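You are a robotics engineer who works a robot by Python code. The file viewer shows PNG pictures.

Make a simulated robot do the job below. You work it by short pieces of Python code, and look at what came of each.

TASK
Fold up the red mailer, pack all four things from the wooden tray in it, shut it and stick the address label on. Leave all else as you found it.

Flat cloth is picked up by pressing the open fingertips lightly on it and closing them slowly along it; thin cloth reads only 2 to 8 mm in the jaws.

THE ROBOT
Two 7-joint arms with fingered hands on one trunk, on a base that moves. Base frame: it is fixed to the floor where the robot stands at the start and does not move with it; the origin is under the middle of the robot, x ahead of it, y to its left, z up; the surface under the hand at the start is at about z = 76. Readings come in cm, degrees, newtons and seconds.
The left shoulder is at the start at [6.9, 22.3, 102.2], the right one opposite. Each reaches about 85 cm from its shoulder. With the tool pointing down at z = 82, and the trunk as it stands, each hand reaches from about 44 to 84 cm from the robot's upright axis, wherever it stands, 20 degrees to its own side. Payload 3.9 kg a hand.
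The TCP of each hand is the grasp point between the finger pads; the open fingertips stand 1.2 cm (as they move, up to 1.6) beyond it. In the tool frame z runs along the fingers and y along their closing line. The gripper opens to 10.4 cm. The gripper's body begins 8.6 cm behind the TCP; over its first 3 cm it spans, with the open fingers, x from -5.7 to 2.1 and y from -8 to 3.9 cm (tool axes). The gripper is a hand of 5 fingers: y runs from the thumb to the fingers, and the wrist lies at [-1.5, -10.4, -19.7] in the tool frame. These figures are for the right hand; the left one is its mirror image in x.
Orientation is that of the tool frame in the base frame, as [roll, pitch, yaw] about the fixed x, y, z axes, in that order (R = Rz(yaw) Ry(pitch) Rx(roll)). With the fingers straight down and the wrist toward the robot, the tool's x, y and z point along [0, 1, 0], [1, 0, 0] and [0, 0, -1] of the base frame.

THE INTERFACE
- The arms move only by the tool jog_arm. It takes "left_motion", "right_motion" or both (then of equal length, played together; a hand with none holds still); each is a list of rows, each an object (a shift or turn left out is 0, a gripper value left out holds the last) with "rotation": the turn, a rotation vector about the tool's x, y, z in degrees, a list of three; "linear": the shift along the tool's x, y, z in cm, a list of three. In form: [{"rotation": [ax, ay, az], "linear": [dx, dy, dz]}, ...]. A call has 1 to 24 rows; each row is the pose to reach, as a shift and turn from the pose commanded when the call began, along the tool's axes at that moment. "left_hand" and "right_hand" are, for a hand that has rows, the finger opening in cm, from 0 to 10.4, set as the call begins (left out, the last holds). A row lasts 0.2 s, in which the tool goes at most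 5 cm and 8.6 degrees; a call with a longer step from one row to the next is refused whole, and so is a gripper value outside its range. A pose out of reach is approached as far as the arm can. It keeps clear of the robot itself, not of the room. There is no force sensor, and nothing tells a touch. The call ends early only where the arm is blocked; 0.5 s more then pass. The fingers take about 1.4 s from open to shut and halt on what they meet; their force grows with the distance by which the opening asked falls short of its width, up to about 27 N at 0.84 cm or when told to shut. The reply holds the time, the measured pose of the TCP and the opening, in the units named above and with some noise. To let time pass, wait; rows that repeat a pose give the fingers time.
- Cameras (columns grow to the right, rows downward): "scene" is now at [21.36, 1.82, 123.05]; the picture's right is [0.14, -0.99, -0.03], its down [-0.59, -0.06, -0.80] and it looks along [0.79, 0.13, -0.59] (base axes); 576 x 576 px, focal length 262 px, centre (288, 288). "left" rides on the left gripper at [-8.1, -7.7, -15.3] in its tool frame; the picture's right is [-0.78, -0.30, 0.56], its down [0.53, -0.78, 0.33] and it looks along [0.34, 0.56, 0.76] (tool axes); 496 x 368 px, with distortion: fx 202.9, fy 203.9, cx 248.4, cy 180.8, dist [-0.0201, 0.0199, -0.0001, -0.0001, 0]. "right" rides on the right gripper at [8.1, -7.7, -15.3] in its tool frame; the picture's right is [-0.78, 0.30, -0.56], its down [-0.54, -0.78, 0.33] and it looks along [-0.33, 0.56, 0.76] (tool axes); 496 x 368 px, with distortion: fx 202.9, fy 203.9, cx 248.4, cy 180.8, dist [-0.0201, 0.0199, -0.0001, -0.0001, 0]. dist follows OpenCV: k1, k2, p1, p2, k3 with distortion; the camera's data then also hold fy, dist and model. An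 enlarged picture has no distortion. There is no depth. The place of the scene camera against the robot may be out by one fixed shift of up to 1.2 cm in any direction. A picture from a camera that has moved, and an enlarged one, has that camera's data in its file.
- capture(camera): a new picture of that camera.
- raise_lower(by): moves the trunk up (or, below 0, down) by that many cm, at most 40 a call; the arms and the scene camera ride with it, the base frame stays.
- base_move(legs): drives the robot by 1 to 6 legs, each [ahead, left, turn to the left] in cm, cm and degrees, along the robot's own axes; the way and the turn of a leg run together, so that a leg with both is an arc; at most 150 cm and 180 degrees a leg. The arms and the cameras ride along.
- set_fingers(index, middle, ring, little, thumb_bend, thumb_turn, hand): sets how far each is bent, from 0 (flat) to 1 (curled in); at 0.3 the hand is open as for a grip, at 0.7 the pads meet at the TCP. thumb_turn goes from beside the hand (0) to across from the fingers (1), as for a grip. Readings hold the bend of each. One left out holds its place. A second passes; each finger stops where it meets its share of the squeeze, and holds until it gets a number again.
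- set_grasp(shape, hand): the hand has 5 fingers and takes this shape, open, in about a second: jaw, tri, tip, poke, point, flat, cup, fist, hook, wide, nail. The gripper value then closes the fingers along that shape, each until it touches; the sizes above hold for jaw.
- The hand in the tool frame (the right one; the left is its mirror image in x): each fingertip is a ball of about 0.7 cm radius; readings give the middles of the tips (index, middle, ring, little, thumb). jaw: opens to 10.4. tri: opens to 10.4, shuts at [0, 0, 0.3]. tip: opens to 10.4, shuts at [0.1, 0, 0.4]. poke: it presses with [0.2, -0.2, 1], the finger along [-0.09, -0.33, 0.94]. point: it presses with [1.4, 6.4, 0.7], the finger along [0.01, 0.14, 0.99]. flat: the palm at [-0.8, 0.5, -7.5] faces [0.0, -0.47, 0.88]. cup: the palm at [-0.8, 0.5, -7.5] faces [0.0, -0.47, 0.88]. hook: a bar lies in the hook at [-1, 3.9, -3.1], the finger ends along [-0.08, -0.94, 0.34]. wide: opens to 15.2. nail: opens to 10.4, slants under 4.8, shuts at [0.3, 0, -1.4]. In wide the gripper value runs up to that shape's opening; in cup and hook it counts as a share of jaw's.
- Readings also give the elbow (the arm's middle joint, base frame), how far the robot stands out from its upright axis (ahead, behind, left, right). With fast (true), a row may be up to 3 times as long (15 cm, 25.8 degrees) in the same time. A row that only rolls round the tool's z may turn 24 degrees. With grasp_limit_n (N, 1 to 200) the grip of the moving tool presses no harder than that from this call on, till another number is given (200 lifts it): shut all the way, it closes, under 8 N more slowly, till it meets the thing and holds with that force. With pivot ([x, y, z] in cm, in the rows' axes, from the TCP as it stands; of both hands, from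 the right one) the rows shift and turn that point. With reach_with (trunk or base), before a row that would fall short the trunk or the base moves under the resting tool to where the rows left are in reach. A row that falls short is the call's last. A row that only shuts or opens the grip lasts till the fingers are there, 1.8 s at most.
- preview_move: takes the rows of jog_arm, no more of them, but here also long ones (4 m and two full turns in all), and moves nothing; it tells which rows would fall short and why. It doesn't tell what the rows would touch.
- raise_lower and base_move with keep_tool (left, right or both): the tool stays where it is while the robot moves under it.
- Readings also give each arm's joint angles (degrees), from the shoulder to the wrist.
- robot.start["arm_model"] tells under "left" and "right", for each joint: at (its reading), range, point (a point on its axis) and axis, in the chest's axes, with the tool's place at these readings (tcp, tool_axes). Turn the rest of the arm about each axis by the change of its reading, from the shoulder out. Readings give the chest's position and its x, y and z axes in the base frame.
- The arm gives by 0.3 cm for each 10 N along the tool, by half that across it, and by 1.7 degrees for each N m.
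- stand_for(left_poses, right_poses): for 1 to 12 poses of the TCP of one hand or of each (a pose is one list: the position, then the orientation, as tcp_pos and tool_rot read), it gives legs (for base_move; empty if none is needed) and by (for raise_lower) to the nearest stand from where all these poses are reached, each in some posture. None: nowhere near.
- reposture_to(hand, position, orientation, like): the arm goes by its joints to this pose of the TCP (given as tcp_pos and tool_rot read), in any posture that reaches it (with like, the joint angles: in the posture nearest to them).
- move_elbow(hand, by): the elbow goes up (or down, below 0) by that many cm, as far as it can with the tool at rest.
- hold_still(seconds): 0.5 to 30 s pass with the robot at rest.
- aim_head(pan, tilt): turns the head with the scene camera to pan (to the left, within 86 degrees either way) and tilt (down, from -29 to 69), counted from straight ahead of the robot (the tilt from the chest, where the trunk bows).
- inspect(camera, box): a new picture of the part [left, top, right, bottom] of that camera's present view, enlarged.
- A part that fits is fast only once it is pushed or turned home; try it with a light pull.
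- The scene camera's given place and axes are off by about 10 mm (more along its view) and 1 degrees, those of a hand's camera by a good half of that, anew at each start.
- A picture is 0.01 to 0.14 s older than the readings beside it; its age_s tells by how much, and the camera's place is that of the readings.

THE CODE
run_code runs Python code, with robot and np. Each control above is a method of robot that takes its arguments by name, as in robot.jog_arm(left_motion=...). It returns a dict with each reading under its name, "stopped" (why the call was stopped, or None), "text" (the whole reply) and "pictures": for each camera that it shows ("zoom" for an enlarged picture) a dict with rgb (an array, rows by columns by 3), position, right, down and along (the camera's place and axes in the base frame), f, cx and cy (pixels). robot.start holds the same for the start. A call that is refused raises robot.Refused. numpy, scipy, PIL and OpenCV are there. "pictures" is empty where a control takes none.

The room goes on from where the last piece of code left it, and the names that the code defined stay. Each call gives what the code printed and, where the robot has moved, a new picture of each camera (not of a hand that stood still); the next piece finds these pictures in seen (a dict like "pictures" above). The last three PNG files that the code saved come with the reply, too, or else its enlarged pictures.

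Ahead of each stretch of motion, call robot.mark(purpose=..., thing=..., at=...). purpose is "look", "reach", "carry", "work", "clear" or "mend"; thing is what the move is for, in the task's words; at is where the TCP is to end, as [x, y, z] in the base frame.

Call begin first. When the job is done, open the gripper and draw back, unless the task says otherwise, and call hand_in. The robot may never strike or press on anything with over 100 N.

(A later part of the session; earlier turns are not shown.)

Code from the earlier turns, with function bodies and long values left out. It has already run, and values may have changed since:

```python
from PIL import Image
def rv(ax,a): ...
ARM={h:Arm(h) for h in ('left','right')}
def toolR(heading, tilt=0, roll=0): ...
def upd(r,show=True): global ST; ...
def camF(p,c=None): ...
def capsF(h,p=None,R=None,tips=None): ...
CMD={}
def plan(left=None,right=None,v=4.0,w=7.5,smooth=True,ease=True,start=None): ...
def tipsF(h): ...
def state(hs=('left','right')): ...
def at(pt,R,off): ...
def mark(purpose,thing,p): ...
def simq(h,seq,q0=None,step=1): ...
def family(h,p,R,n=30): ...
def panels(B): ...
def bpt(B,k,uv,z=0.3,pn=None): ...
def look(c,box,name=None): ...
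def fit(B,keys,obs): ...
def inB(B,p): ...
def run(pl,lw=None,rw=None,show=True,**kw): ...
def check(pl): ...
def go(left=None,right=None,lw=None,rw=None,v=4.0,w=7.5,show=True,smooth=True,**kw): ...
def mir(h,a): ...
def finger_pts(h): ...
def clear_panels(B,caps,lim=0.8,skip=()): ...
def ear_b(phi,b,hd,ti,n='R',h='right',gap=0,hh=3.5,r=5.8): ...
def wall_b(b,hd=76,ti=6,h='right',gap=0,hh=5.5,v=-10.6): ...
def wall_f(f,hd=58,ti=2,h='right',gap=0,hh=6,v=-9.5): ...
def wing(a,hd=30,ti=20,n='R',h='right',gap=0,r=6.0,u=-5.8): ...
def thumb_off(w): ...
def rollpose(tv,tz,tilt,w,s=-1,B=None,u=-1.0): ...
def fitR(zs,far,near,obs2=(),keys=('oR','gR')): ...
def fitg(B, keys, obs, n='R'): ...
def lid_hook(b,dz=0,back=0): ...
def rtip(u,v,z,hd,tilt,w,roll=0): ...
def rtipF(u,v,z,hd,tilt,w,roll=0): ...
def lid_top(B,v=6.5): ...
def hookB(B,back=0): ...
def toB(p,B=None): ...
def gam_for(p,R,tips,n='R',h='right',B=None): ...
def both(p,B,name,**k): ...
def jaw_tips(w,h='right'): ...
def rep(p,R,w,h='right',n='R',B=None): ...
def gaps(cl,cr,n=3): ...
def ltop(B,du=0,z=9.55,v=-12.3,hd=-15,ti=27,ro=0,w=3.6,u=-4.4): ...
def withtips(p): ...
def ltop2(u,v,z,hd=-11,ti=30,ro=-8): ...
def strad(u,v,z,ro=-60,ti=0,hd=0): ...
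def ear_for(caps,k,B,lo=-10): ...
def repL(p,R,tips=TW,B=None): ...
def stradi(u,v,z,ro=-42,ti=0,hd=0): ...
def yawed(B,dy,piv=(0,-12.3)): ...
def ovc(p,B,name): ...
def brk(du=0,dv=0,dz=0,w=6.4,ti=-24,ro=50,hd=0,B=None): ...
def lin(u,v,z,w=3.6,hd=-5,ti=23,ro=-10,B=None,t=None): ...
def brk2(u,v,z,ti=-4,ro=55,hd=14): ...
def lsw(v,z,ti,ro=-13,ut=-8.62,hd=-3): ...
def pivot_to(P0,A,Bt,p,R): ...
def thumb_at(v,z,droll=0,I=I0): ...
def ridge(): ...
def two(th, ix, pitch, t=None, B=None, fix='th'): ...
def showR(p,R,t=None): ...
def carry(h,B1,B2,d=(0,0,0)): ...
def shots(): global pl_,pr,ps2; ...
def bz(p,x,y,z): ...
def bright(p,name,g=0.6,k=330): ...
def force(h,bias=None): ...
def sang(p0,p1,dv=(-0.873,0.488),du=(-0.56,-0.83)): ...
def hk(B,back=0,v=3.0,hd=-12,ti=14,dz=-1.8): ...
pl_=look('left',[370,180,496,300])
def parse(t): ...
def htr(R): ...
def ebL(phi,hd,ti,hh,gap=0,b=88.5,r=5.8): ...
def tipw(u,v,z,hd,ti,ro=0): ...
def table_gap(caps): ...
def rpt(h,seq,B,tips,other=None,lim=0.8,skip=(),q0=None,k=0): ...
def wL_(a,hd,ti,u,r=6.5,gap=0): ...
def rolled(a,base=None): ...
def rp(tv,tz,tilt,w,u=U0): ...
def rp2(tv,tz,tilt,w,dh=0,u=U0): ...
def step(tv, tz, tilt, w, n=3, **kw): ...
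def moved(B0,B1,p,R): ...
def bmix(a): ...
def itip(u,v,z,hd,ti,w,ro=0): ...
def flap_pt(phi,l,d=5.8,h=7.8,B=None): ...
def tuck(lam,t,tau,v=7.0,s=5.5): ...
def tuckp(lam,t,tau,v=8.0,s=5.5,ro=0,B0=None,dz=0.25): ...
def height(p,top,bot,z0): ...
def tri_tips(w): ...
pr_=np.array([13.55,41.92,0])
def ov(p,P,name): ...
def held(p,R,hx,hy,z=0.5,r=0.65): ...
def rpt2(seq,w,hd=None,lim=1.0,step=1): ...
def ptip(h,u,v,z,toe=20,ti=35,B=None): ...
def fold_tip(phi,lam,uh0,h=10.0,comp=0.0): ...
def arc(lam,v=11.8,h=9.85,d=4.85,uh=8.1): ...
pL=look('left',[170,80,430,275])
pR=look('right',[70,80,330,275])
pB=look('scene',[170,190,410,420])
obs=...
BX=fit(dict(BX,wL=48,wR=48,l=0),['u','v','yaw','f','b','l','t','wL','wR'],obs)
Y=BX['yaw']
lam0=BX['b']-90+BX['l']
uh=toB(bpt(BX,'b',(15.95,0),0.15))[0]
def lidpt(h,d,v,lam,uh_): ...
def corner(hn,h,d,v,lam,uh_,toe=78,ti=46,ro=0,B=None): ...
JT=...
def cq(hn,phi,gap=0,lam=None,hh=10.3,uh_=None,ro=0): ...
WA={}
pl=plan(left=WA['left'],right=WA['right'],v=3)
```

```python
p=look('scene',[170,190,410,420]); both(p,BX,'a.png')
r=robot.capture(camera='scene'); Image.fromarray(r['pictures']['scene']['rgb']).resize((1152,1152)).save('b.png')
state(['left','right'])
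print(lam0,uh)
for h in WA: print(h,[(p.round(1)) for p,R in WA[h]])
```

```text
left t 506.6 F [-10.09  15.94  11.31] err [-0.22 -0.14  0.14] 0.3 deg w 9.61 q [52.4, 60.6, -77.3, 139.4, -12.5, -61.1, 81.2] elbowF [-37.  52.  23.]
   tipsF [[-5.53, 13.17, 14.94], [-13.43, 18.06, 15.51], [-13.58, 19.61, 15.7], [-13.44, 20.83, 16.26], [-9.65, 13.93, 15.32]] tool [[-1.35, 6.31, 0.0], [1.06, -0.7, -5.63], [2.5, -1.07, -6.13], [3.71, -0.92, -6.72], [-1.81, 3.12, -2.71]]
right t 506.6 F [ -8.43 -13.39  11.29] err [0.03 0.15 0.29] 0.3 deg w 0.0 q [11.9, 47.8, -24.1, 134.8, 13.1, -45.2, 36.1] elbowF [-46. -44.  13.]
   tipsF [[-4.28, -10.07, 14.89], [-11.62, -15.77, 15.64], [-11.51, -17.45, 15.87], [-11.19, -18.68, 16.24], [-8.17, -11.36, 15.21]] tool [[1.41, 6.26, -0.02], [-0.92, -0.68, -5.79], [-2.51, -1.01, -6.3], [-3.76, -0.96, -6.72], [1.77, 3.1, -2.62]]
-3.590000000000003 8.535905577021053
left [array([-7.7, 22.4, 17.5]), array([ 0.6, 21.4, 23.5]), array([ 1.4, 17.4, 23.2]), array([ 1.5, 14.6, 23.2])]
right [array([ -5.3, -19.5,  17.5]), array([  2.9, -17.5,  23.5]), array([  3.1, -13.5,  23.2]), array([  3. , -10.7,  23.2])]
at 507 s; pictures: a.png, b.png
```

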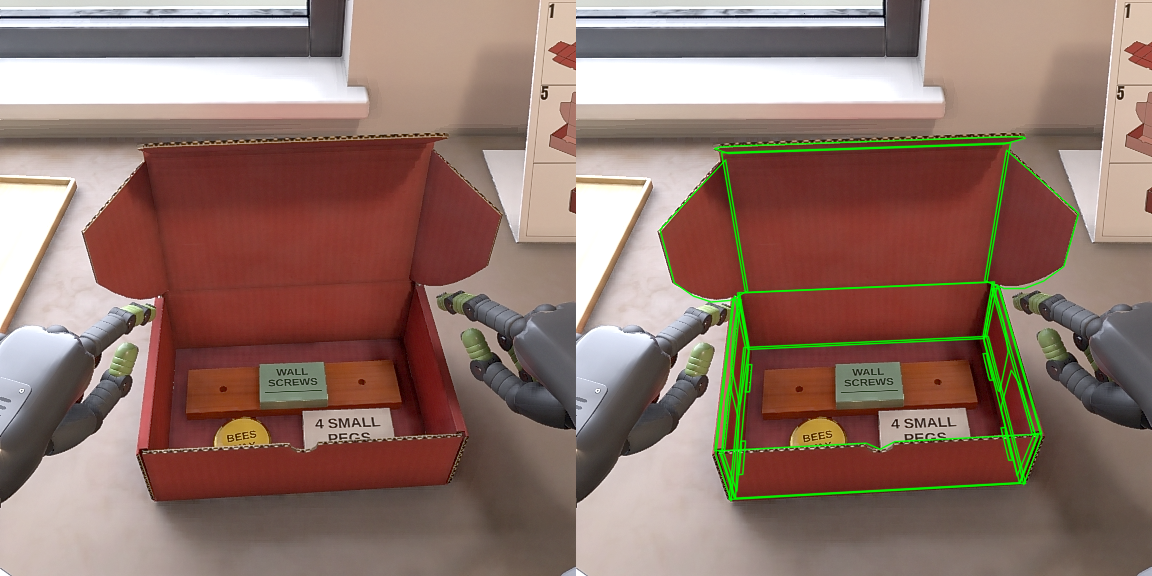

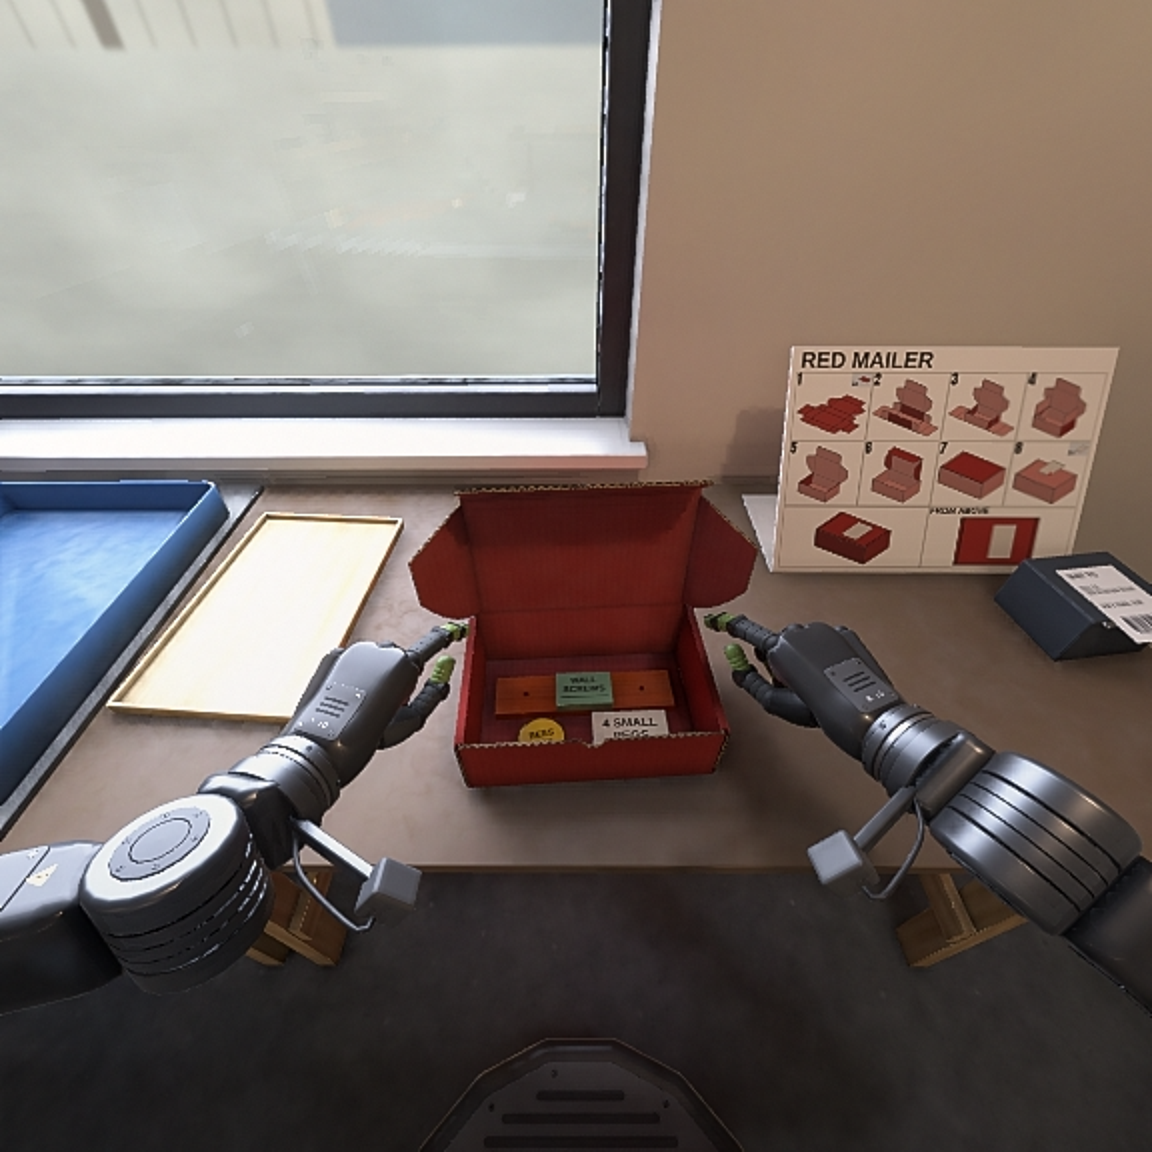

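```python
Y=BX['yaw']
def minj6(h,seq,q0=None):
    o=simq(h,seq,q0=q0); q=np.array([a[0] for a in o]); return q[:,5].max().round(0), np.abs(np.diff(q,axis=0)).max().round(0), q[-1].round(0), round(max(a[1] for a in o),2), o[-1][2].round(0), q[:,3].max().round(0)
for h in ('left','right'):
    s=1 if h=='left' else -1
    print(h,[ (toB(p).round(1)) for p,R in WA[h]])
    pl=plan(**{h:WA[h]},v=3.5,w=6.5); print(' base',minj6(h,pl[h]))
    for hd,ti in ((50,20),(60,20),(70,15),(70,25),(80,20),(45,30),(30,55),(40,60)):
        w0=(inB(BX,np.array([-1.5,s*23.5,17.0])),toolR(Y-s*hd,ti))
        pl=plan(**{h:[w0]+WA[h][1:]},v=3.5,w=6.5); print(' ',hd,ti,minj6(h,pl[h]))
```

```text
left [array([-1.5, 21. , 17.5]), array([ 6.7, 19.5, 23.5]), array([ 7.2, 15.4, 23.2]), array([ 7.2, 12.6, 23.2])]
 base (np.float64(42.0), np.float64(15.0), array([ 84.,  56., -84.,  91., -12.,  33.,  96.]), np.float64(0.02), array([-31.,  50.,  31.]), np.float64(138.0))
  50 20 (np.float64(-23.0), np.float64(29.0), array([ 75.,  55., -72.,  91., 155., -34., -75.]), np.float64(0.01), array([-32.,  50.,  29.]), np.float64(138.0))
  60 20 (np.float64(-17.0), np.float64(36.0), array([ 78.,  55., -76.,  91., 160., -34., -78.]), np.float64(0.02), array([-31.,  50.,  29.]), np.float64(138.0))
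  70 15 (np.float64(-18.0), np.float64(31.0), array([ 78.,  55., -76.,  91., 159., -34., -77.]), np.float64(0.02), array([-32.,  50.,  29.]), np.float64(138.0))
  70 25 (np.float64(-7.0), np.float64(67.0), array([ 77.,  55., -75.,  91., 158., -34., -77.]), np.float64(0.02), array([-32.,  50.,  29.]), np.float64(138.0))
  80 20 (np.float64(-10.0), np.float64(59.0), array([ 78.,  55., -76.,  91., 159., -34., -78.]), np.float64(0.02), array([-31.,  50.,  29.]), np.float64(138.0))
  45 30 (np.float64(-13.0), np.float64(46.0), array([ 77.,  55., -74.,  91., 158., -34., -77.]), np.float64(0.01), array([-32.,  50.,  29.]), np.float64(138.0))
  30 55 (np.float64(50.0), np.float64(59.0), array([ 57.,  48., -44.,  91., -52.,  43., 123.]), np.float64(3.1), array([-32.,  48.,  22.]), np.float64(138.0))
  40 60 (np.float64(49.0), np.float64(109.0), array([ 59.,  49., -46.,  91., -49.,  42., 122.]), np.float64(5.35), array([-32.,  48.,  23.]), np.float64(138.0))
right [array([ -1.5, -21. ,  17.5]), array([  6.7, -19.4,  23.5]), array([  7.2, -15.4,  23.2]), array([  7.2, -12.6,  23.2])]
 base (np.float64(58.0), np.float64(74.0), array([ 113.,   45., -132.,   80.,   33.,   49.,   66.]), np.float64(0.02), array([-27., -42.,  41.]), np.float64(133.0))
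  50 20 (np.float64(-28.0), np.float64(23.0), array([ 57.,  39., -34.,  80., 124., -59., -60.]), np.float64(0.02), array([-29., -40.,  20.]), np.float64(133.0))
  60 20 (np.float64(-24.0), np.float64(27.0), array([ 58.,  41., -37.,  80., 127., -57., -61.]), np.float64(0.02), array([-29., -41.,  21.]), np.float64(133.0))
  70 15 (np.float64(-24.0), np.float64(22.0), array([ 58.,  41., -37.,  80., 127., -57., -61.]), np.float64(0.01), array([-29., -41.,  21.]), np.float64(133.0))
  70 25 (np.float64(-14.0), np.float64(35.0), array([ 61.,  43., -43.,  80., 132., -55., -63.]), np.float64(0.02), array([-29., -42.,  22.]), np.float64(133.0))
  80 20 (np.float64(-17.0), np.float64(30.0), array([ 60.,  43., -42.,  80., 131., -55., -63.]), np.float64(0.02), array([-29., -41.,  22.]), np.float64(133.0))
  45 30 (np.float64(-19.0), np.float64(35.0), array([ 59.,  41., -38.,  80., 128., -57., -61.]), np.float64(0.01), array([-29., -41.,  21.]), np.float64(133.0))
  30 55 (np.float64(54.0), np.float64(25.0), array([ 81.,  51., -79.,  80., -16.,  46.,  98.]), np.float64(0.02), array([-29., -44.,  30.]), np.float64(133.0))
  40 60 (np.float64(56.0), np.float64(18.0), array([ 77.,  50., -71.,  80., -23.,  47., 102.]), np.float64(0.01), array([-29., -44.,  28.]), np.float64(133.0))
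at 507 s; pictures: none, as the robot has not moved
```

```python
mark('reach','red mailer lid',WA['left'][-1][0])
for h in ('left','right'):
    r=robot.set_grasp(shape='jaw',hand=h); upd(r,False)
r=robot.move_elbow(hand='left',by=-17); upd(r,False); print(r['stopped'])
r=robot.move_elbow(hand='right',by=-6); upd(r,False); print(r['stopped'])
state(['left','right'])
for h in ('left','right'):
    s=1 if h=='left' else -1
    pl=plan(**{h:WA[h]},v=3.5,w=6.5); print(' base',minj6(h,pl[h]))
    for hd,ti in ((50,20),(50,25),(45,30),(60,30)):
        w0=(inB(BX,np.array([-1.5,s*23.5,17.0])),toolR(Y-s*hd,ti))
        pl=plan(**{h:[w0]+WA[h][1:]},v=3.5,w=6.5); print(' ',hd,ti,minj6(h,pl[h]))
```

```text
None
None
left t 511.6 F [-10.11  15.93  11.36] err [-0.24 -0.14  0.19] 0.2 deg w 10.19 q [6.1, 29.8, -20.3, 139.4, 3.9, -57.3, 26.5] elbowF [-48.  40.   6.]
   tipsF [[-5.53, 13.95, 14.43], [-5.02, 15.55, 14.4], [-4.5, 17.21, 14.72], [-5.51, 19.04, 16.11], [-14.66, 17.3, 7.79]] tool [[-0.59, 5.82, 0.34], [1.09, 5.83, 0.37], [2.83, 6.03, 0.12], [4.29, 5.61, -1.89], [0.0, -5.94, 0.19]]
right t 511.6 F [ -8.45 -13.5   11.12] err [0.01 0.04 0.12] 0.3 deg w 9.67 q [5.0, 31.2, -10.6, 135.0, 23.3, -51.2, 12.1] elbowF [-48. -37.   7.]
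   tipsF [[-4.04, -11.03, 14.17], [-3.31, -12.47, 14.13], [-2.98, -14.19, 14.55], [-3.57, -15.94, 15.53], [-12.86, -15.4, 7.55]] tool [[0.52, 5.87, 0.37], [-1.09, 5.93, 0.46], [-2.8, 5.86, -0.1], [-4.17, 5.4, -1.61], [0.01, -5.98, 0.18]]
 base (np.float64(-6.0), np.float64(37.0), array([ 54.,  45., -37.,  91., 122., -47., -53.]), np.float64(0.02), array([-32.,  47.,  20.]), np.float64(138.0))
  50 20 (np.float64(-44.0), np.float64(15.0), array([ 48.,  37., -23.,  91., 109., -56., -48.]), np.float64(0.01), array([-32.,  44.,  16.]), np.float64(138.0))
  50 25 (np.float64(-37.0), np.float64(17.0), array([ 49.,  39., -26.,  91., 112., -54., -49.]), np.float64(0.02), array([-32.,  44.,  17.]), np.float64(138.0))
  45 30 (np.float64(-31.0), np.float64(19.0), array([ 49.,  39., -27.,  91., 113., -53., -49.]), np.float64(0.02), array([-32.,  45.,  18.]), np.float64(138.0))
  60 30 (np.float64(-22.0), np.float64(26.0), array([ 51.,  42., -31.,  91., 116., -50., -51.]), np.float64(0.02), array([-32.,  46.,  19.]), np.float64(138.0))
 base (np.float64(-24.0), np.float64(26.0), array([ 54.,  35., -27.,  80., 117., -63., -57.]), np.float64(0.02), array([-29., -38.,  18.]), np.float64(133.0))
  50 20 (np.float64(-46.0), np.float64(15.0), array([ 52.,  31., -20.,  80., 111., -68., -54.]), np.float64(0.01), array([-29., -36.,  17.]), np.float64(133.0))
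  50 25 (np.float64(-41.0), np.float64(16.0), array([ 52.,  32., -22.,  80., 113., -66., -55.]), np.float64(0.01), array([-29., -37.,  17.]), np.float64(133.0))
  45 30 (np.float64(-38.0), np.float64(19.0), array([ 53.,  33., -22.,  80., 113., -66., -55.]), np.float64(0.01), array([-29., -37.,  17.]), np.float64(133.0))
  60 30 (np.float64(-32.0), np.float64(21.0), array([ 53.,  34., -25.,  80., 115., -64., -56.]), np.float64(0.02), array([-29., -38.,  18.]), np.float64(133.0))
at 512 s; pictures: scene, right, left
```

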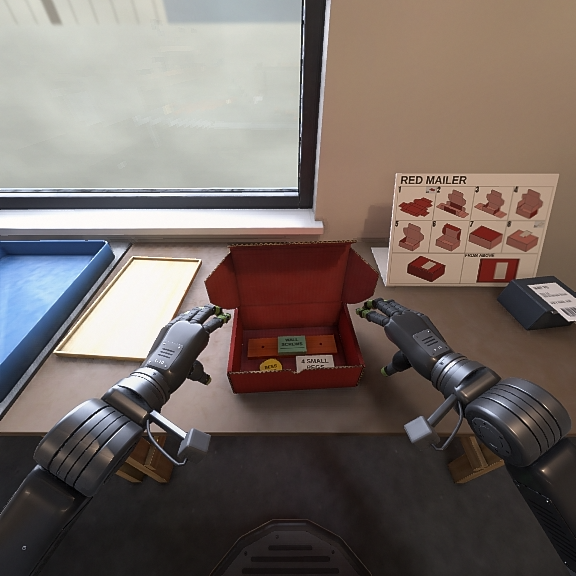

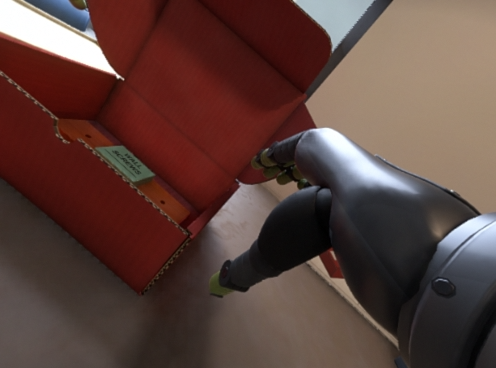

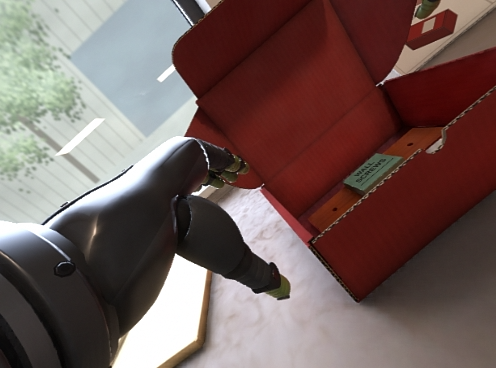

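```python
WB={}
for h in ('left','right'):
    s=1 if h=='left' else -1
    w0=(inB(BX,np.array([-3.0,s*24.0,17.0])),toolR(Y-s*48,23))
    WB[h]=[w0]+WA[h][1:]
pl=plan(left=WB['left'],right=WB['right'],v=3.5,w=6.5)
for h in pl:
    print(h,len(pl[h])); rpt(h,pl[h],BX,JT[h],lim=1.5,k=4)
    p,R=pl[h][-1]; print([toB(p+R@t).round(1) for t in JT[h]])
```

```text
left 14
[-9.9 17.8 11.8] [-8.4 18.5  8.3] [  8.  37. -17. 138.  14. -55.  25.] 0.0 {'wL': (1.2, 12)} tab (7.5, 17) 
[-9.8 20.5 12.9] [-8.1 21.6  9.6] [  9.  48. -13. 137.  30. -50.  23.] 0.01 {} tab (8.8, 17) 
[-9.7 22.7 14.1] [-7.8 24.3 11. ] [ 11.  58. -11. 134.  46. -44.  18.] 0.01 {} tab (10.2, 17) 
[-9.6 24.3 15.2] [-7.3 26.3 12.3] [ 15.  67. -13. 130.  62. -39.   9.] 0.01 {} tab (11.5, 17) 
[-9.5 25.2 16.3] [-6.9 27.6 13.7] [ 22.  71. -17. 125.  79. -40.  -4.] 0.0 {} tab (12.9, 17) 
[-9.1 25.3 17.5] [-6.3 28.  14.8] [ 26.  71. -17. 122.  90. -42. -14.] 0.0 {} tab (14.0, 17) 
[-7.7 25.  19. ] [-4.5 27.7 15.9] [ 28.  67. -17. 117.  99. -44. -25.] 0.0 {} tab (15.1, 17) 
[-5.5 24.5 20.5] [-2.  27.  17.1] [ 33.  61. -17. 110. 105. -49. -33.] 0.0 {} tab (16.3, 17) 
[-3.  23.7 22. ] [ 0.8 25.9 18.1] [ 39.  54. -18. 102. 110. -54. -40.] 0.0 {} tab (17.3, 17) 
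[-0.8 22.7 23. ] [ 3.4 24.7 18.8] [ 43.  48. -18.  94. 114. -58. -47.] 0.0 {} tab (18.1, 17) 
[ 0.6 21.4 23.5] [ 5.1 23.2 19. ] [ 46.  43. -18.  88. 117. -61. -53.] 0.0 {} tab (18.2, 17) 
[ 1.2 18.5 23.2] [ 5.6 20.2 18.7] [ 47.  41. -21.  89. 114. -59. -52.] 0.0 {} tab (17.9, 17) 
[ 1.5 16.  23.2] [ 5.7 17.7 18.7] [ 48.  39. -23.  90. 112. -56. -49.] 0.0 {'t': (1.4, 6)} tab (17.9, 17) 
[ 1.5 14.6 23.2] [ 5.6 16.3 18.7] [ 48.  38. -24.  91. 110. -55. -48.] 0.0 {'t': (1.4, 6), 'wL': (0.4, 17)} tab (17.9, 17) 
[array([ 8.4,  8.5, 27.3]), array([10. ,  9. , 27.1]), array([11.5,  9.8, 27.3]), array([12.4, 11.8, 28.3]), array([ 5.6, 16.3, 18.7])]
right 14
[ -8.4 -15.3  11.7] [ -8.9 -18.5   8.2] [  6.  38.  -9. 133.  32. -50.  10.] 0.0 {} tab (7.4, 17) 
[ -8.2 -17.9  12.8] [ -8.7 -21.6   9.5] [  9.  48.  -6. 130.  48. -46.   6.] 0.02 {} tab (8.7, 17) 
[ -7.9 -20.   14. ] [ -8.4 -24.2  10.9] [ 12.  57.  -7. 126.  65. -43.  -3.] 0.01 {} tab (10.1, 17) 
[ -7.5 -21.6  15.1] [ -7.9 -26.3  12.2] [ 17.  62.  -9. 121.  80. -44. -14.] 0.01 {} tab (11.4, 17) 
[ -7.  -22.4  16.3] [ -7.2 -27.6  13.6] [ 24.  63. -12. 115.  91. -50. -23.] 0.01 {} tab (12.8, 17) 
[ -6.3 -22.6  17.5] [ -6.2 -28.   14.8] [ 30.  61. -13. 110.  97. -56. -30.] 0.0 {} tab (14.0, 17) 
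[ -4.7 -22.2  18.9] [ -4.3 -27.8  15.8] [ 34.  57. -14. 104. 103. -59. -37.] 0.0 {} tab (15.0, 17) 
[ -2.5 -21.5  20.5] [ -1.6 -27.1  17. ] [ 40.  52. -15.  97. 107. -64. -43.] 0.0 {} tab (16.2, 17) 
[ -0.2 -20.4  21.9] [  1.1 -26.1  18.1] [ 46.  46. -16.  88. 111. -68. -48.] 0.0 {} tab (17.3, 17) 
[  1.8 -19.1  23. ] [  3.5 -24.8  18.8] [ 50.  41. -17.  80. 114. -71. -54.] 0.0 {} tab (18.0, 17) 
[  2.8 -17.6  23.4] [  5.1 -23.2  19. ] [ 53.  37. -17.  74. 116. -74. -59.] 0.0 {} tab (18.2, 17) 
[  3.1 -14.6  23.2] [  5.5 -20.2  18.7] [ 53.  34. -18.  76. 115. -71. -58.] 0.0 {} tab (17.9, 17) 
[  3.1 -12.1  23.2] [  5.7 -17.7  18.7] [ 52.  33. -20.  78. 113. -69. -56.] 0.0 {'t': (1.4, 6)} tab (17.9, 17) 
[  3.  -10.7  23.2] [  5.6 -16.3  18.7] [ 52.  32. -21.  80. 112. -67. -55.] 0.0 {'t': (1.4, 6), 'wR': (0.4, 17)} tab (17.9, 17) 
[array([ 8.4, -8.5, 27.3]), array([10. , -9. , 27.1]), array([11.5, -9.8, 27.3]), array([ 12.4, -11.8,  28.3]), array([  5.6, -16.3,  18.7])]
at 512 s; pictures: none, as the robot has not moved
```

```python
mark('reach','red mailer lid side flaps',WB['left'][-1][0])
check(pl); r=run(pl,lw=10.4,rw=10.4,grasp_limit_n=200)
for h in ('left','right'): print([toB(t).round(1) for t in tipsF(h)])
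p=look('scene',[170,170,410,410]); both(p,BX,'a.png')
```

```text
left t 515.2 F [ 1.28 14.57 23.1 ] err [-0.24 -0.01 -0.06] 0.2 deg w 10.19 q [46.6, 36.9, -21.8, 92.8, 108.0, -55.5, -46.4] elbowF [-32.  44.  16.]
   tipsF [[2.63, 10.55, 27.14], [4.18, 11.2, 27.03], [5.77, 11.94, 27.25], [6.47, 14.15, 28.23], [-0.52, 18.06, 18.64]] tool [[-0.59, 5.82, 0.34], [1.09, 5.83, 0.37], [2.83, 6.03, 0.12], [4.29, 5.61, -1.89], [0.0, -5.94, 0.19]]
right t 515.2 F [  2.96 -10.65  22.99] err [-0.    0.02 -0.17] 0.4 deg w 9.67 q [51.1, 31.0, -18.3, 81.2, 109.4, -68.1, -53.1] elbowF [-29. -36.  16.]
   tipsF [[3.95, -6.45, 27.01], [5.52, -6.82, 26.9], [7.04, -7.76, 27.13], [7.97, -9.52, 27.76], [1.53, -14.38, 18.53]] tool [[0.52, 5.87, 0.37], [-1.09, 5.93, 0.46], [-2.8, 5.86, -0.1], [-4.17, 5.4, -1.61], [0.01, -5.98, 0.18]]
[array([ 8.1,  8.6, 27.1]), array([ 9.7,  9.1, 27. ]), array([11.3,  9.8, 27.2]), array([12.1, 11.9, 28.2]), array([ 5.4, 16.2, 18.6])]
[array([ 8.5, -8.5, 27. ]), array([10. , -8.9, 26.9]), array([ 11.5, -10. ,  27.1]), array([ 12.3, -11.8,  27.8]), array([  5.6, -16.3,  18.5])]
at 515 s; pictures: scene, right, left, a.png
```

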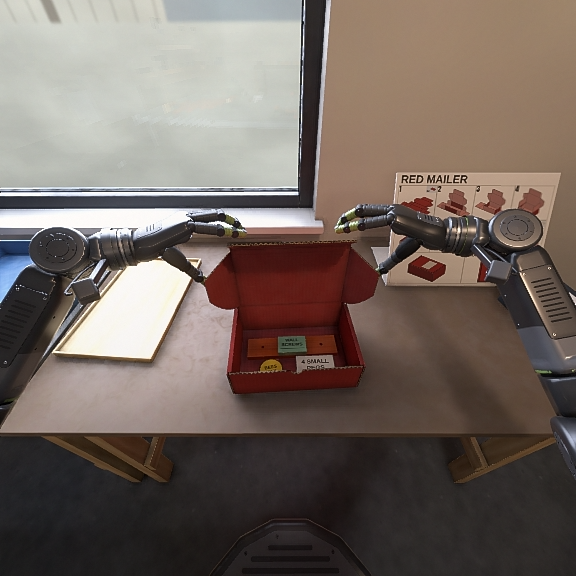

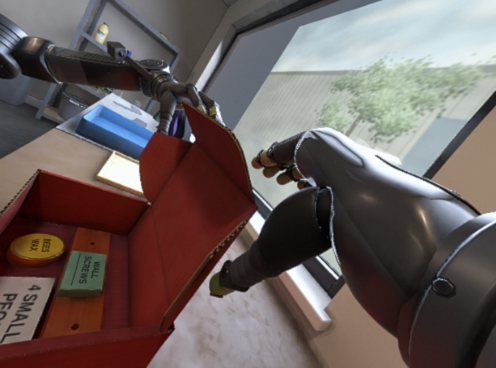

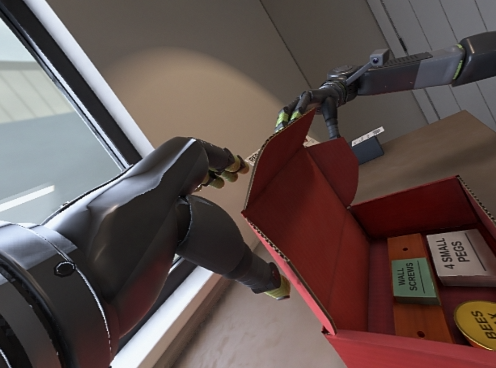

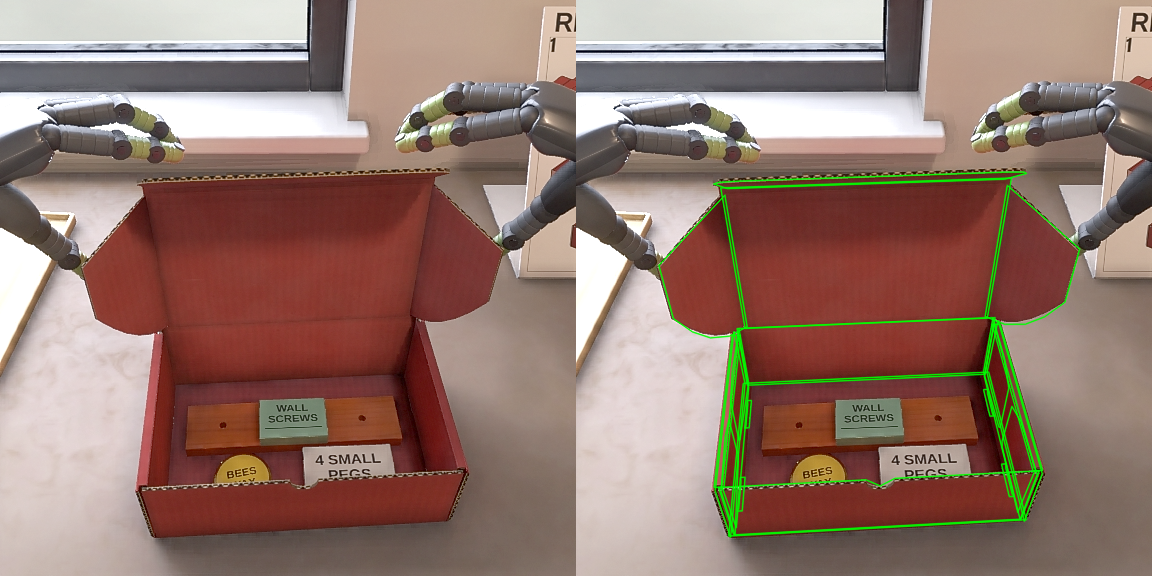

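```python
for h in ('left','right'):
    print(h); q0=None
    for phi,lam,hh,uh_,ro in [(49,lam0,10.3,uh,0),(62,lam0,10.3,uh,0),(76,lam0,10.3,uh,0),(94,lam0,10.3,uh,0),(94,5,10.0,8.3,2),(94,15,9.8,8.1,3),(94,30,9.8,8.1,3),(94,43,9.8,8.1,3)]:
        p,R=cq(h,phi,0,lam,hh,uh_,ro)
        b=BX['b'] if uh_==uh else 90-np.degrees(np.arcsin((uh_-7.95)/8))
        B=dict(BX,wL=phi,wR=phi,b=b,l=lam-(b-90))
        q,e,el=simq(h,[(p,R)],q0=q0)[-1]; q0=q
        c=capsF(h,p,R,JT[h])
        print(phi,round(lam),p.round(1),'th',toB(p+R@JT[h][4]).round(1),'ix',toB(p+R@JT[h][0]).round(1),q.round(0),round(e,2),clear_panels(B,c,1.2))
```

```text
left
49 -4 [ 1.6 13.9 23.2] th [ 5.7 15.6 18.7] ix [ 8.4  7.8 27.3] [ 47.  36. -23.  92. 107. -55. -46.] 0.01 {'wL': (-0.2, 17)}
62 -4 [ 0.8 13.  23.2] th [ 4.8 14.7 18.7] ix [ 7.6  6.9 27.4] [ 47.  36. -23.  94. 106. -54. -45.] 0.0 {'t': (0.9, 6), 'wL': (-0.2, 17)}
76 -4 [ 0.2 11.8 23.2] th [ 4.2 13.5 18.7] ix [ 6.9  5.8 27.4] [ 46.  36. -24.  96. 105. -52. -42.] 0.0 {'t': (0.5, 6), 'wL': (-0.2, 17)}
94 -4 [-0.1 10.1 23.3] th [ 3.7 11.9 18.8] ix [ 6.5  4.1 27.4] [ 47.  35. -26.  98. 102. -50. -40.] 0.0 {'t': (0.3, 6), 'wL': (-0.1, 17)}
94 5 [-2.7  9.9 22.4] th [ 2.  11.9 17.6] ix [ 3.1  4.1 26.7] [ 39.  36. -23. 106. 102. -46. -50.] 0.01 {'t': (-0.1, 6), 'wL': (-0.2, 17)}
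94 15 [-5.3  9.8 21. ] th [ 0.3 11.9 16.2] ix [-0.3  4.1 25.3] [ 30.  36. -19. 112. 103. -43. -64.] 0.01 {'t': (-0.3, 6), 'wL': (-0.2, 17)}
94 30 [-8.4  9.6 18.5] th [-1.5 11.9 13.9] ix [-4.5  4.1 22.5] [ 17.  32. -13. 116. 108. -43. -89.] 0.0 {'t': (-0.3, 6), 'wL': (-0.2, 17)}
94 43 [-10.4   9.5  15.7] th [-2.6 11.9 11.6] ix [-7.4  4.1 19.3] [   9.   26.   -9.  116.  113.  -49. -113.] 0.0 {'t': (-0.3, 6), 'wL': (-0.2, 17)}
right
49 -4 [  3.  -10.   23.2] th [  5.7 -15.6  18.7] ix [ 8.4 -7.8 27.3] [ 51.  30. -19.  81. 109. -68. -53.] 0.01 {'wR': (-0.2, 17)}
62 -4 [ 2.1 -9.2 23.2] th [  4.8 -14.7  18.7] ix [ 7.6 -6.9 27.4] [ 50.  31. -19.  84. 108. -66. -51.] 0.0 {'t': (0.9, 6), 'wR': (-0.2, 17)}
76 -4 [ 1.3 -8.  23.2] th [  4.2 -13.5  18.7] ix [ 6.9 -5.8 27.4] [ 49.  30. -20.  87. 107. -65. -50.] 0.0 {'t': (0.5, 6), 'wR': (-0.2, 17)}
94 -4 [ 0.8 -6.4 23.3] th [  3.7 -11.9  18.8] ix [ 6.5 -4.1 27.4] [ 49.  30. -21.  89. 106. -63. -48.] 0.0 {'t': (0.3, 6), 'wR': (-0.1, 17)}
94 5 [-1.8 -6.6 22.4] th [  2.  -11.9  17.6] ix [ 3.1 -4.1 26.7] [ 41.  31. -17.  97. 106. -59. -57.] 0.0 {'t': (-0.1, 6), 'wR': (-0.2, 17)}
94 15 [-4.4 -6.7 21. ] th [  0.3 -11.9  16.2] ix [-0.3 -4.1 25.3] [ 32.  30. -12. 104. 108. -57. -70.] 0.01 {'t': (-0.3, 6), 'wR': (-0.2, 17)}
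94 30 [-7.4 -6.9 18.5] th [ -1.5 -11.9  13.9] ix [-4.5 -4.1 22.5] [ 21.  27.  -7. 109. 112. -58. -92.] 0.0 {'t': (-0.3, 6), 'wR': (-0.2, 17)}
94 43 [-9.5 -7.  15.7] th [ -2.6 -11.9  11.6] ix [-7.4 -4.1 19.3] [  13.   23.   -3.  108.  115.  -63. -113.] 0.0 {'t': (-0.3, 6), 'wR': (-0.2, 17)}
at 515 s; pictures: none, as the robot has not moved
```

```python
print(ARM['left'].rng.round(0).tolist())
mark('work','red mailer lid side flaps',cq('left',94)[0])
go(left=[cq('left',f) for f in (49,62,76,94)],right=[cq('right',f) for f in (49,62,76,94)],v=1.2)
for h in ('left','right'): print([toB(t).round(1) for t in tipsF(h)])
B=dict(BX,wL=94,wR=94)
p=look('scene',[170,170,410,410]); both(p,B,'a.png')
```

```text
[[-66.0, 170.0], [-23.0, 147.0], [-147.0, 147.0], [2.0, 144.0], [-164.0, 164.0], [-115.0, 115.0], [-172.0, 172.0]]
left t 517.3 F [-0.15 10.01 23.14] err [-0.03 -0.09 -0.13] 0.2 deg w 9.97 q [46.8, 35.7, -26.5, 98.9, 102.4, -49.6, -39.7] elbowF [-31.  43.  15.]
   tipsF [[1.21, 5.98, 27.17], [2.76, 6.62, 27.06], [4.35, 7.37, 27.28], [5.04, 9.58, 28.26], [-1.93, 13.64, 18.57]] tool [[-0.59, 5.82, 0.34], [1.09, 5.83, 0.37], [2.83, 6.03, 0.12], [4.29, 5.61, -1.89], [0.08, -6.1, 0.18]]
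right t 517.3 F [ 0.79 -6.45 23.15] err [-0.04 -0.05 -0.12] 0.4 deg w 9.79 q [49.0, 30.4, -21.3, 89.6, 106.0, -62.1, -47.4] elbowF [-30. -36.  15.]
   tipsF [[1.77, -2.24, 27.17], [3.34, -2.61, 27.05], [4.86, -3.54, 27.28], [5.8, -5.3, 27.91], [-0.7, -10.33, 18.7]] tool [[0.52, 5.87, 0.37], [-1.09, 5.93, 0.46], [-2.8, 5.86, -0.1], [-4.17, 5.4, -1.61], [0.03, -6.08, 0.07]]
[array([ 6.4,  4.1, 27.2]), array([ 8. ,  4.6, 27.1]), array([ 9.6,  5.3, 27.3]), array([10.5,  7.5, 28.3]), array([ 3.7, 11.9, 18.6])]
[array([ 6.5, -4.2, 27.2]), array([ 8.1, -4.6, 27.1]), array([ 9.5, -5.6, 27.3]), array([10.4, -7.4, 27.9]), array([  3.6, -12.1,  18.7])]
at 517 s; pictures: scene, right, left, a.png
```

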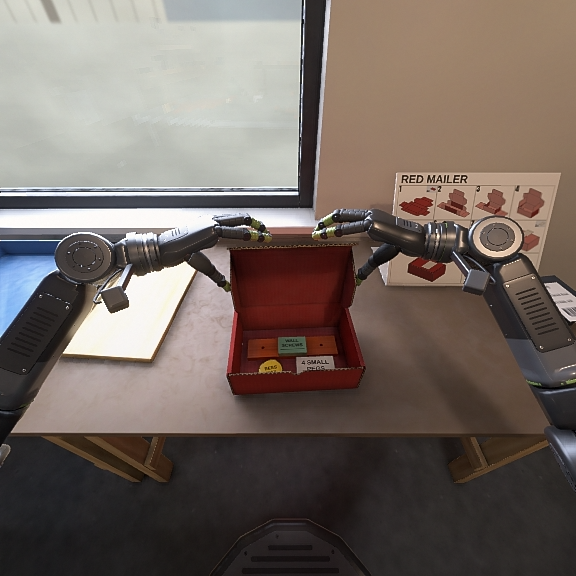

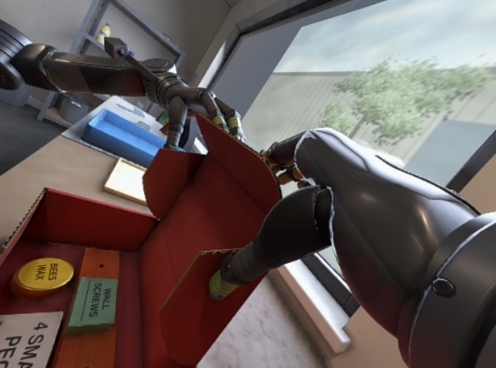

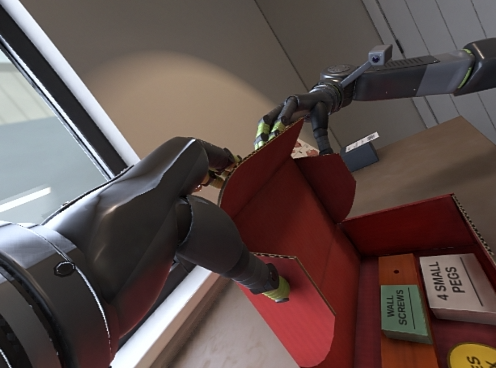

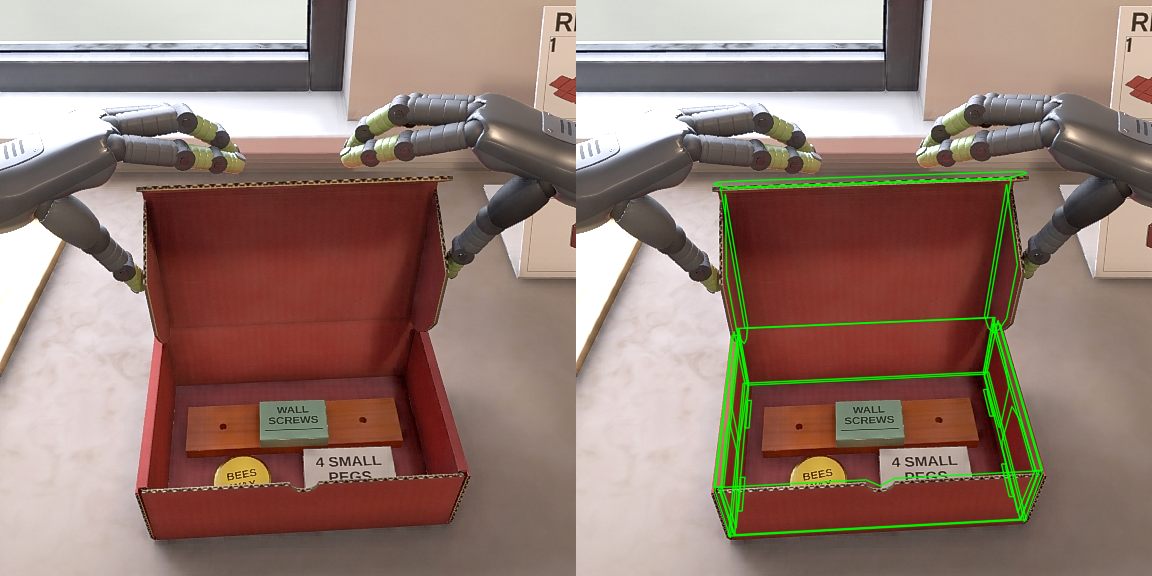

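```python
pL=look('scene',[215,235,295,345]); both(pL,B,'a.png')
pR=look('scene',[300,235,380,345]); both(pR,B,'b.png')
```

```text
at 520 s; pictures: a.png, b.png
```

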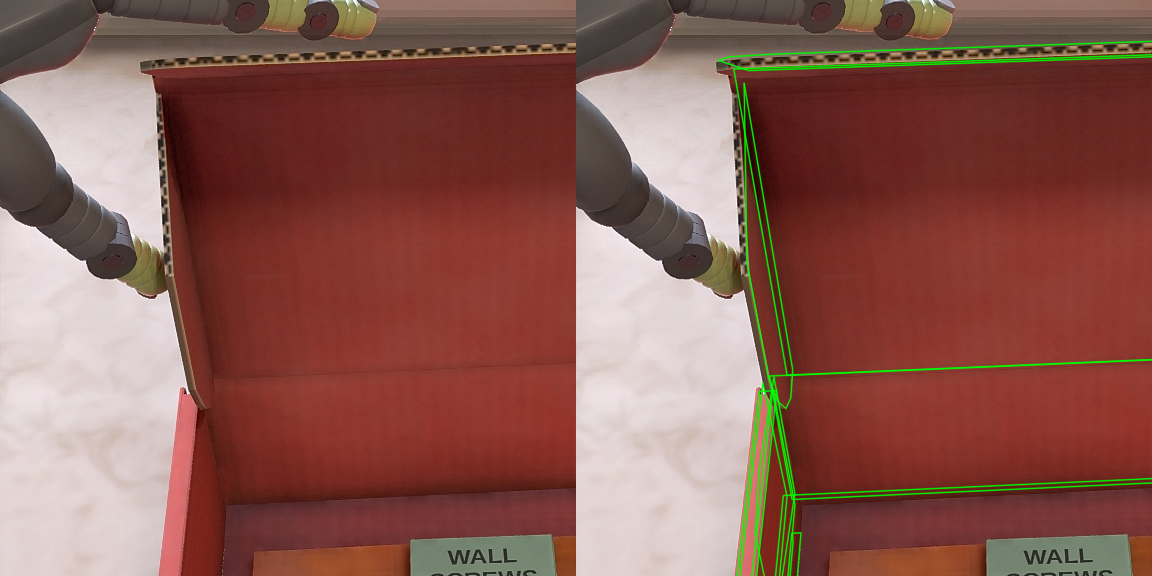

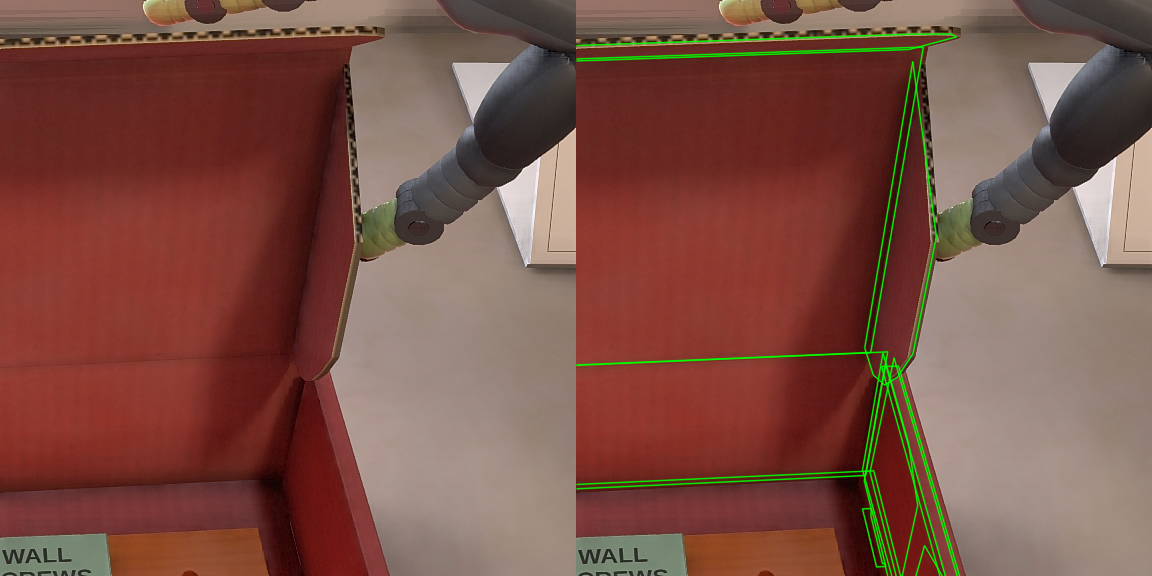

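```python
p=look('scene',[170,170,410,410])
BX=fit(dict(BX,wL=94,wR=94),['u','v','yaw'],[(p,'f',(-7.95,12.25,0),(154,539)),(p,'f',(-7.95,-12.25,0),(449,524)),(p,'f',(-16.05,12.25,0),(141,492)),(p,'f',(-16.05,-12.25,0),(465,475))])
both(p,BX,'a.png')
```

```text
fit {'u': -5.12, 'v': 1.5, 'yaw': 3.14} res [0.25 0.26 0.04 0.08]
at 522 s; pictures: a.png
```

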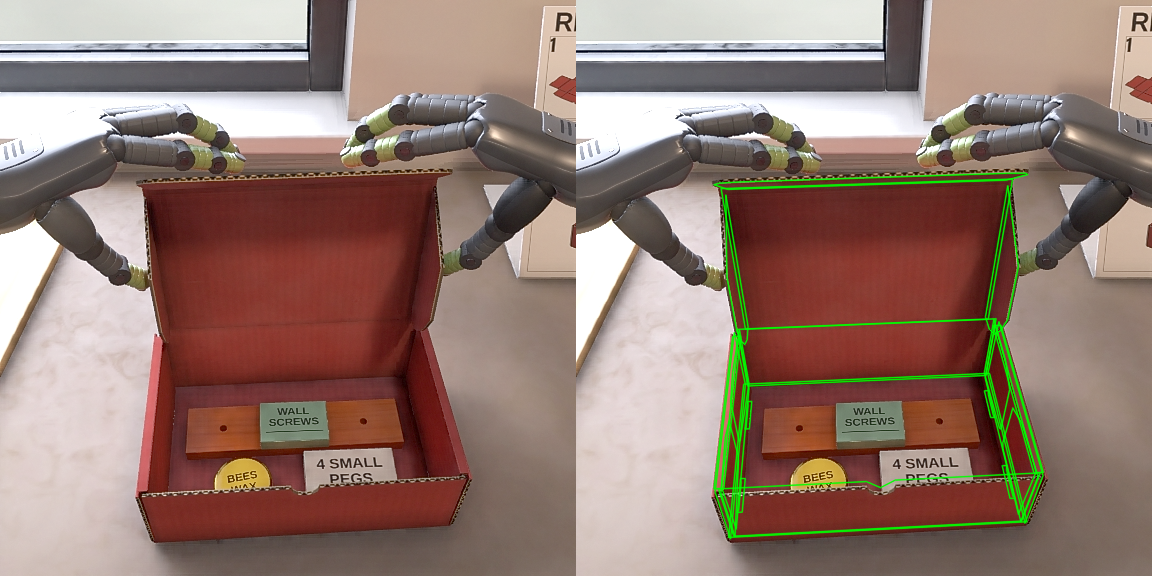

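```python
p=look('scene',[170,170,410,410])
BX=fit(BX,['u','v','yaw'],[(p,'f',(-7.95,12.25,0),(158,541)),(p,'f',(-7.95,-12.25,0),(447,527)),(p,'f',(-16.05,12.25,0),(142,495)),(p,'f',(-16.05,-12.25,0),(465,478))])
both(p,BX,'a.png')
r=robot.capture(camera='left'); upd(r,False); pl_=camF(r['pictures']['left'],'left') ; both(pl_,BX,'b.png')
r=robot.capture(camera='right'); upd(r,False); pr_=camF(r['pictures']['right'],'right') ; both(pr_,BX,'c.png')
for h in ('left','right'): print([toB(t).round(1) for t in tipsF(h)])
```

```text
fit {'u': -5.31, 'v': 1.45, 'yaw': 3.09} res [0.06 0.05 0.04 0.07]
Traceback (most recent call last):
  File "code298", line 4, in <module>
    r=robot.capture(camera='left'); upd(r,False); pl_=camF(r['pictures']['left'],'left') ; both(pl_,BX,'b.png')
                                                      ~~~~^^^^^^^^^^^^^^^^^^^^^^^^^^^^^^
  File "code15", line 28, in camF
    if 'hd' not in p: p['hd']=ST['robot x, y, heading'][2]
                              ~~^^^^^^^^^^^^^^^^^^^^^^^
KeyError: 'robot x, y, heading'
at 524 s; pictures: a.png
```

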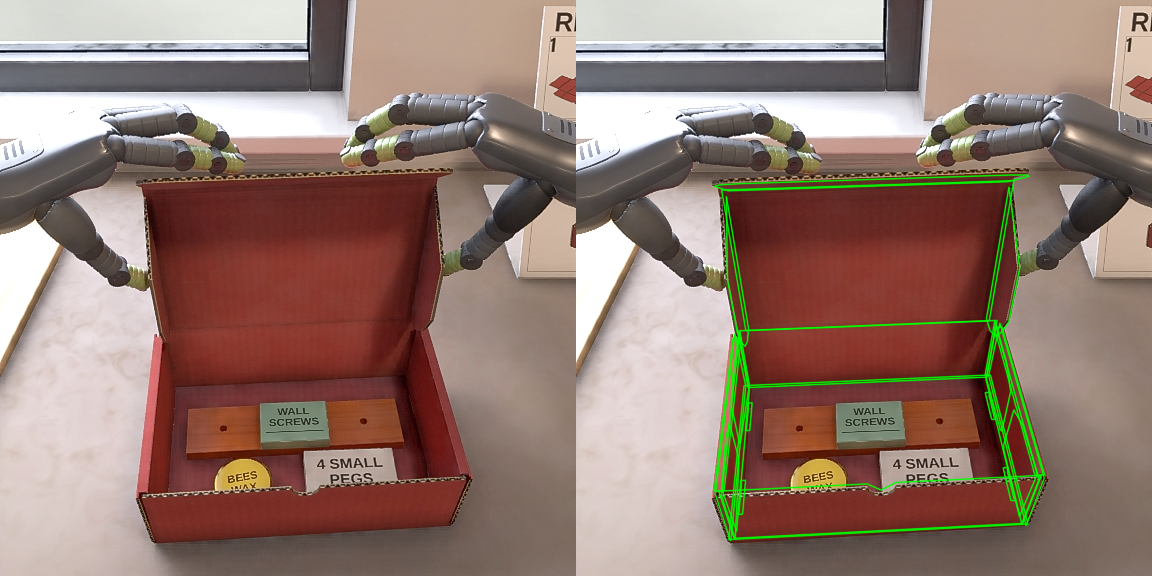

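```python
seq=[(94,3,10.1,8.4,2),(94,12,9.9,8.2,3),(94,21,9.8,8.1,3)]
wl=[cq('left',a,0,b,c,d,e) for a,b,c,d,e in seq]; wr=[cq('right',a,0,b,c,d,e) for a,b,c,d,e in seq]
mark('work','red mailer lid',wl[-1][0])
r=go(left=wl,right=wr,v=1.3,w=3.5)
for h in ('left','right'): print([toB(t).round(1) for t in tipsF(h)])
B=dict(BX,b=89,l=22,t=60)
p=look('scene',[170,190,410,430]); both(p,B,'a.png')
```

```text
left t 527.1 F [-7.05  9.6  20.14] err [-0.13 -0.04  0.06] 0.3 deg w 9.07 q [24.2, 35.2, -16.5, 115.6, 104.0, -41.8, -72.2] elbowF [-40.  43.  10.]
   tipsF [[-7.74, 5.49, 24.38], [-6.26, 6.07, 24.85], [-4.94, 6.79, 25.8], [-4.78, 8.97, 27.06], [-6.71, 13.02, 15.73]] tool [[-0.56, 5.92, 0.2], [1.09, 5.83, 0.37], [2.83, 6.03, 0.12], [4.29, 5.61, -1.89], [-0.07, -5.58, 0.16]]
right t 527.1 F [-5.99 -6.85 20.03] err [ 0.03  0.02 -0.05] 0.1 deg w 9.19 q [26.4, 30.3, -10.1, 107.5, 109.9, -56.3, -78.3] elbowF [-38. -36.   9.]
   tipsF [[-7.02, -2.77, 24.18], [-5.58, -3.14, 24.79], [-4.33, -4.1, 25.67], [-3.75, -5.95, 26.92], [-5.34, -10.24, 15.54]] tool [[0.52, 5.87, 0.37], [-1.09, 5.93, 0.46], [-2.8, 5.86, -0.1], [-4.33, 5.6, -1.8], [0.14, -5.66, 0.12]]
[array([-2.2,  4.2, 24.4]), array([-0.7,  4.7, 24.9]), array([ 0.7,  5.3, 25.8]), array([ 0.9,  7.5, 27.1]), array([-0.8, 11.6, 15.7])]
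[array([-1.9, -4.1, 24.2]), array([-0.5, -4.6, 24.8]), array([ 0.7, -5.6, 25.7]), array([ 1.2, -7.5, 26.9]), array([ -0.7, -11.7,  15.5])]
at 527 s; pictures: scene, right, left, a.png
```

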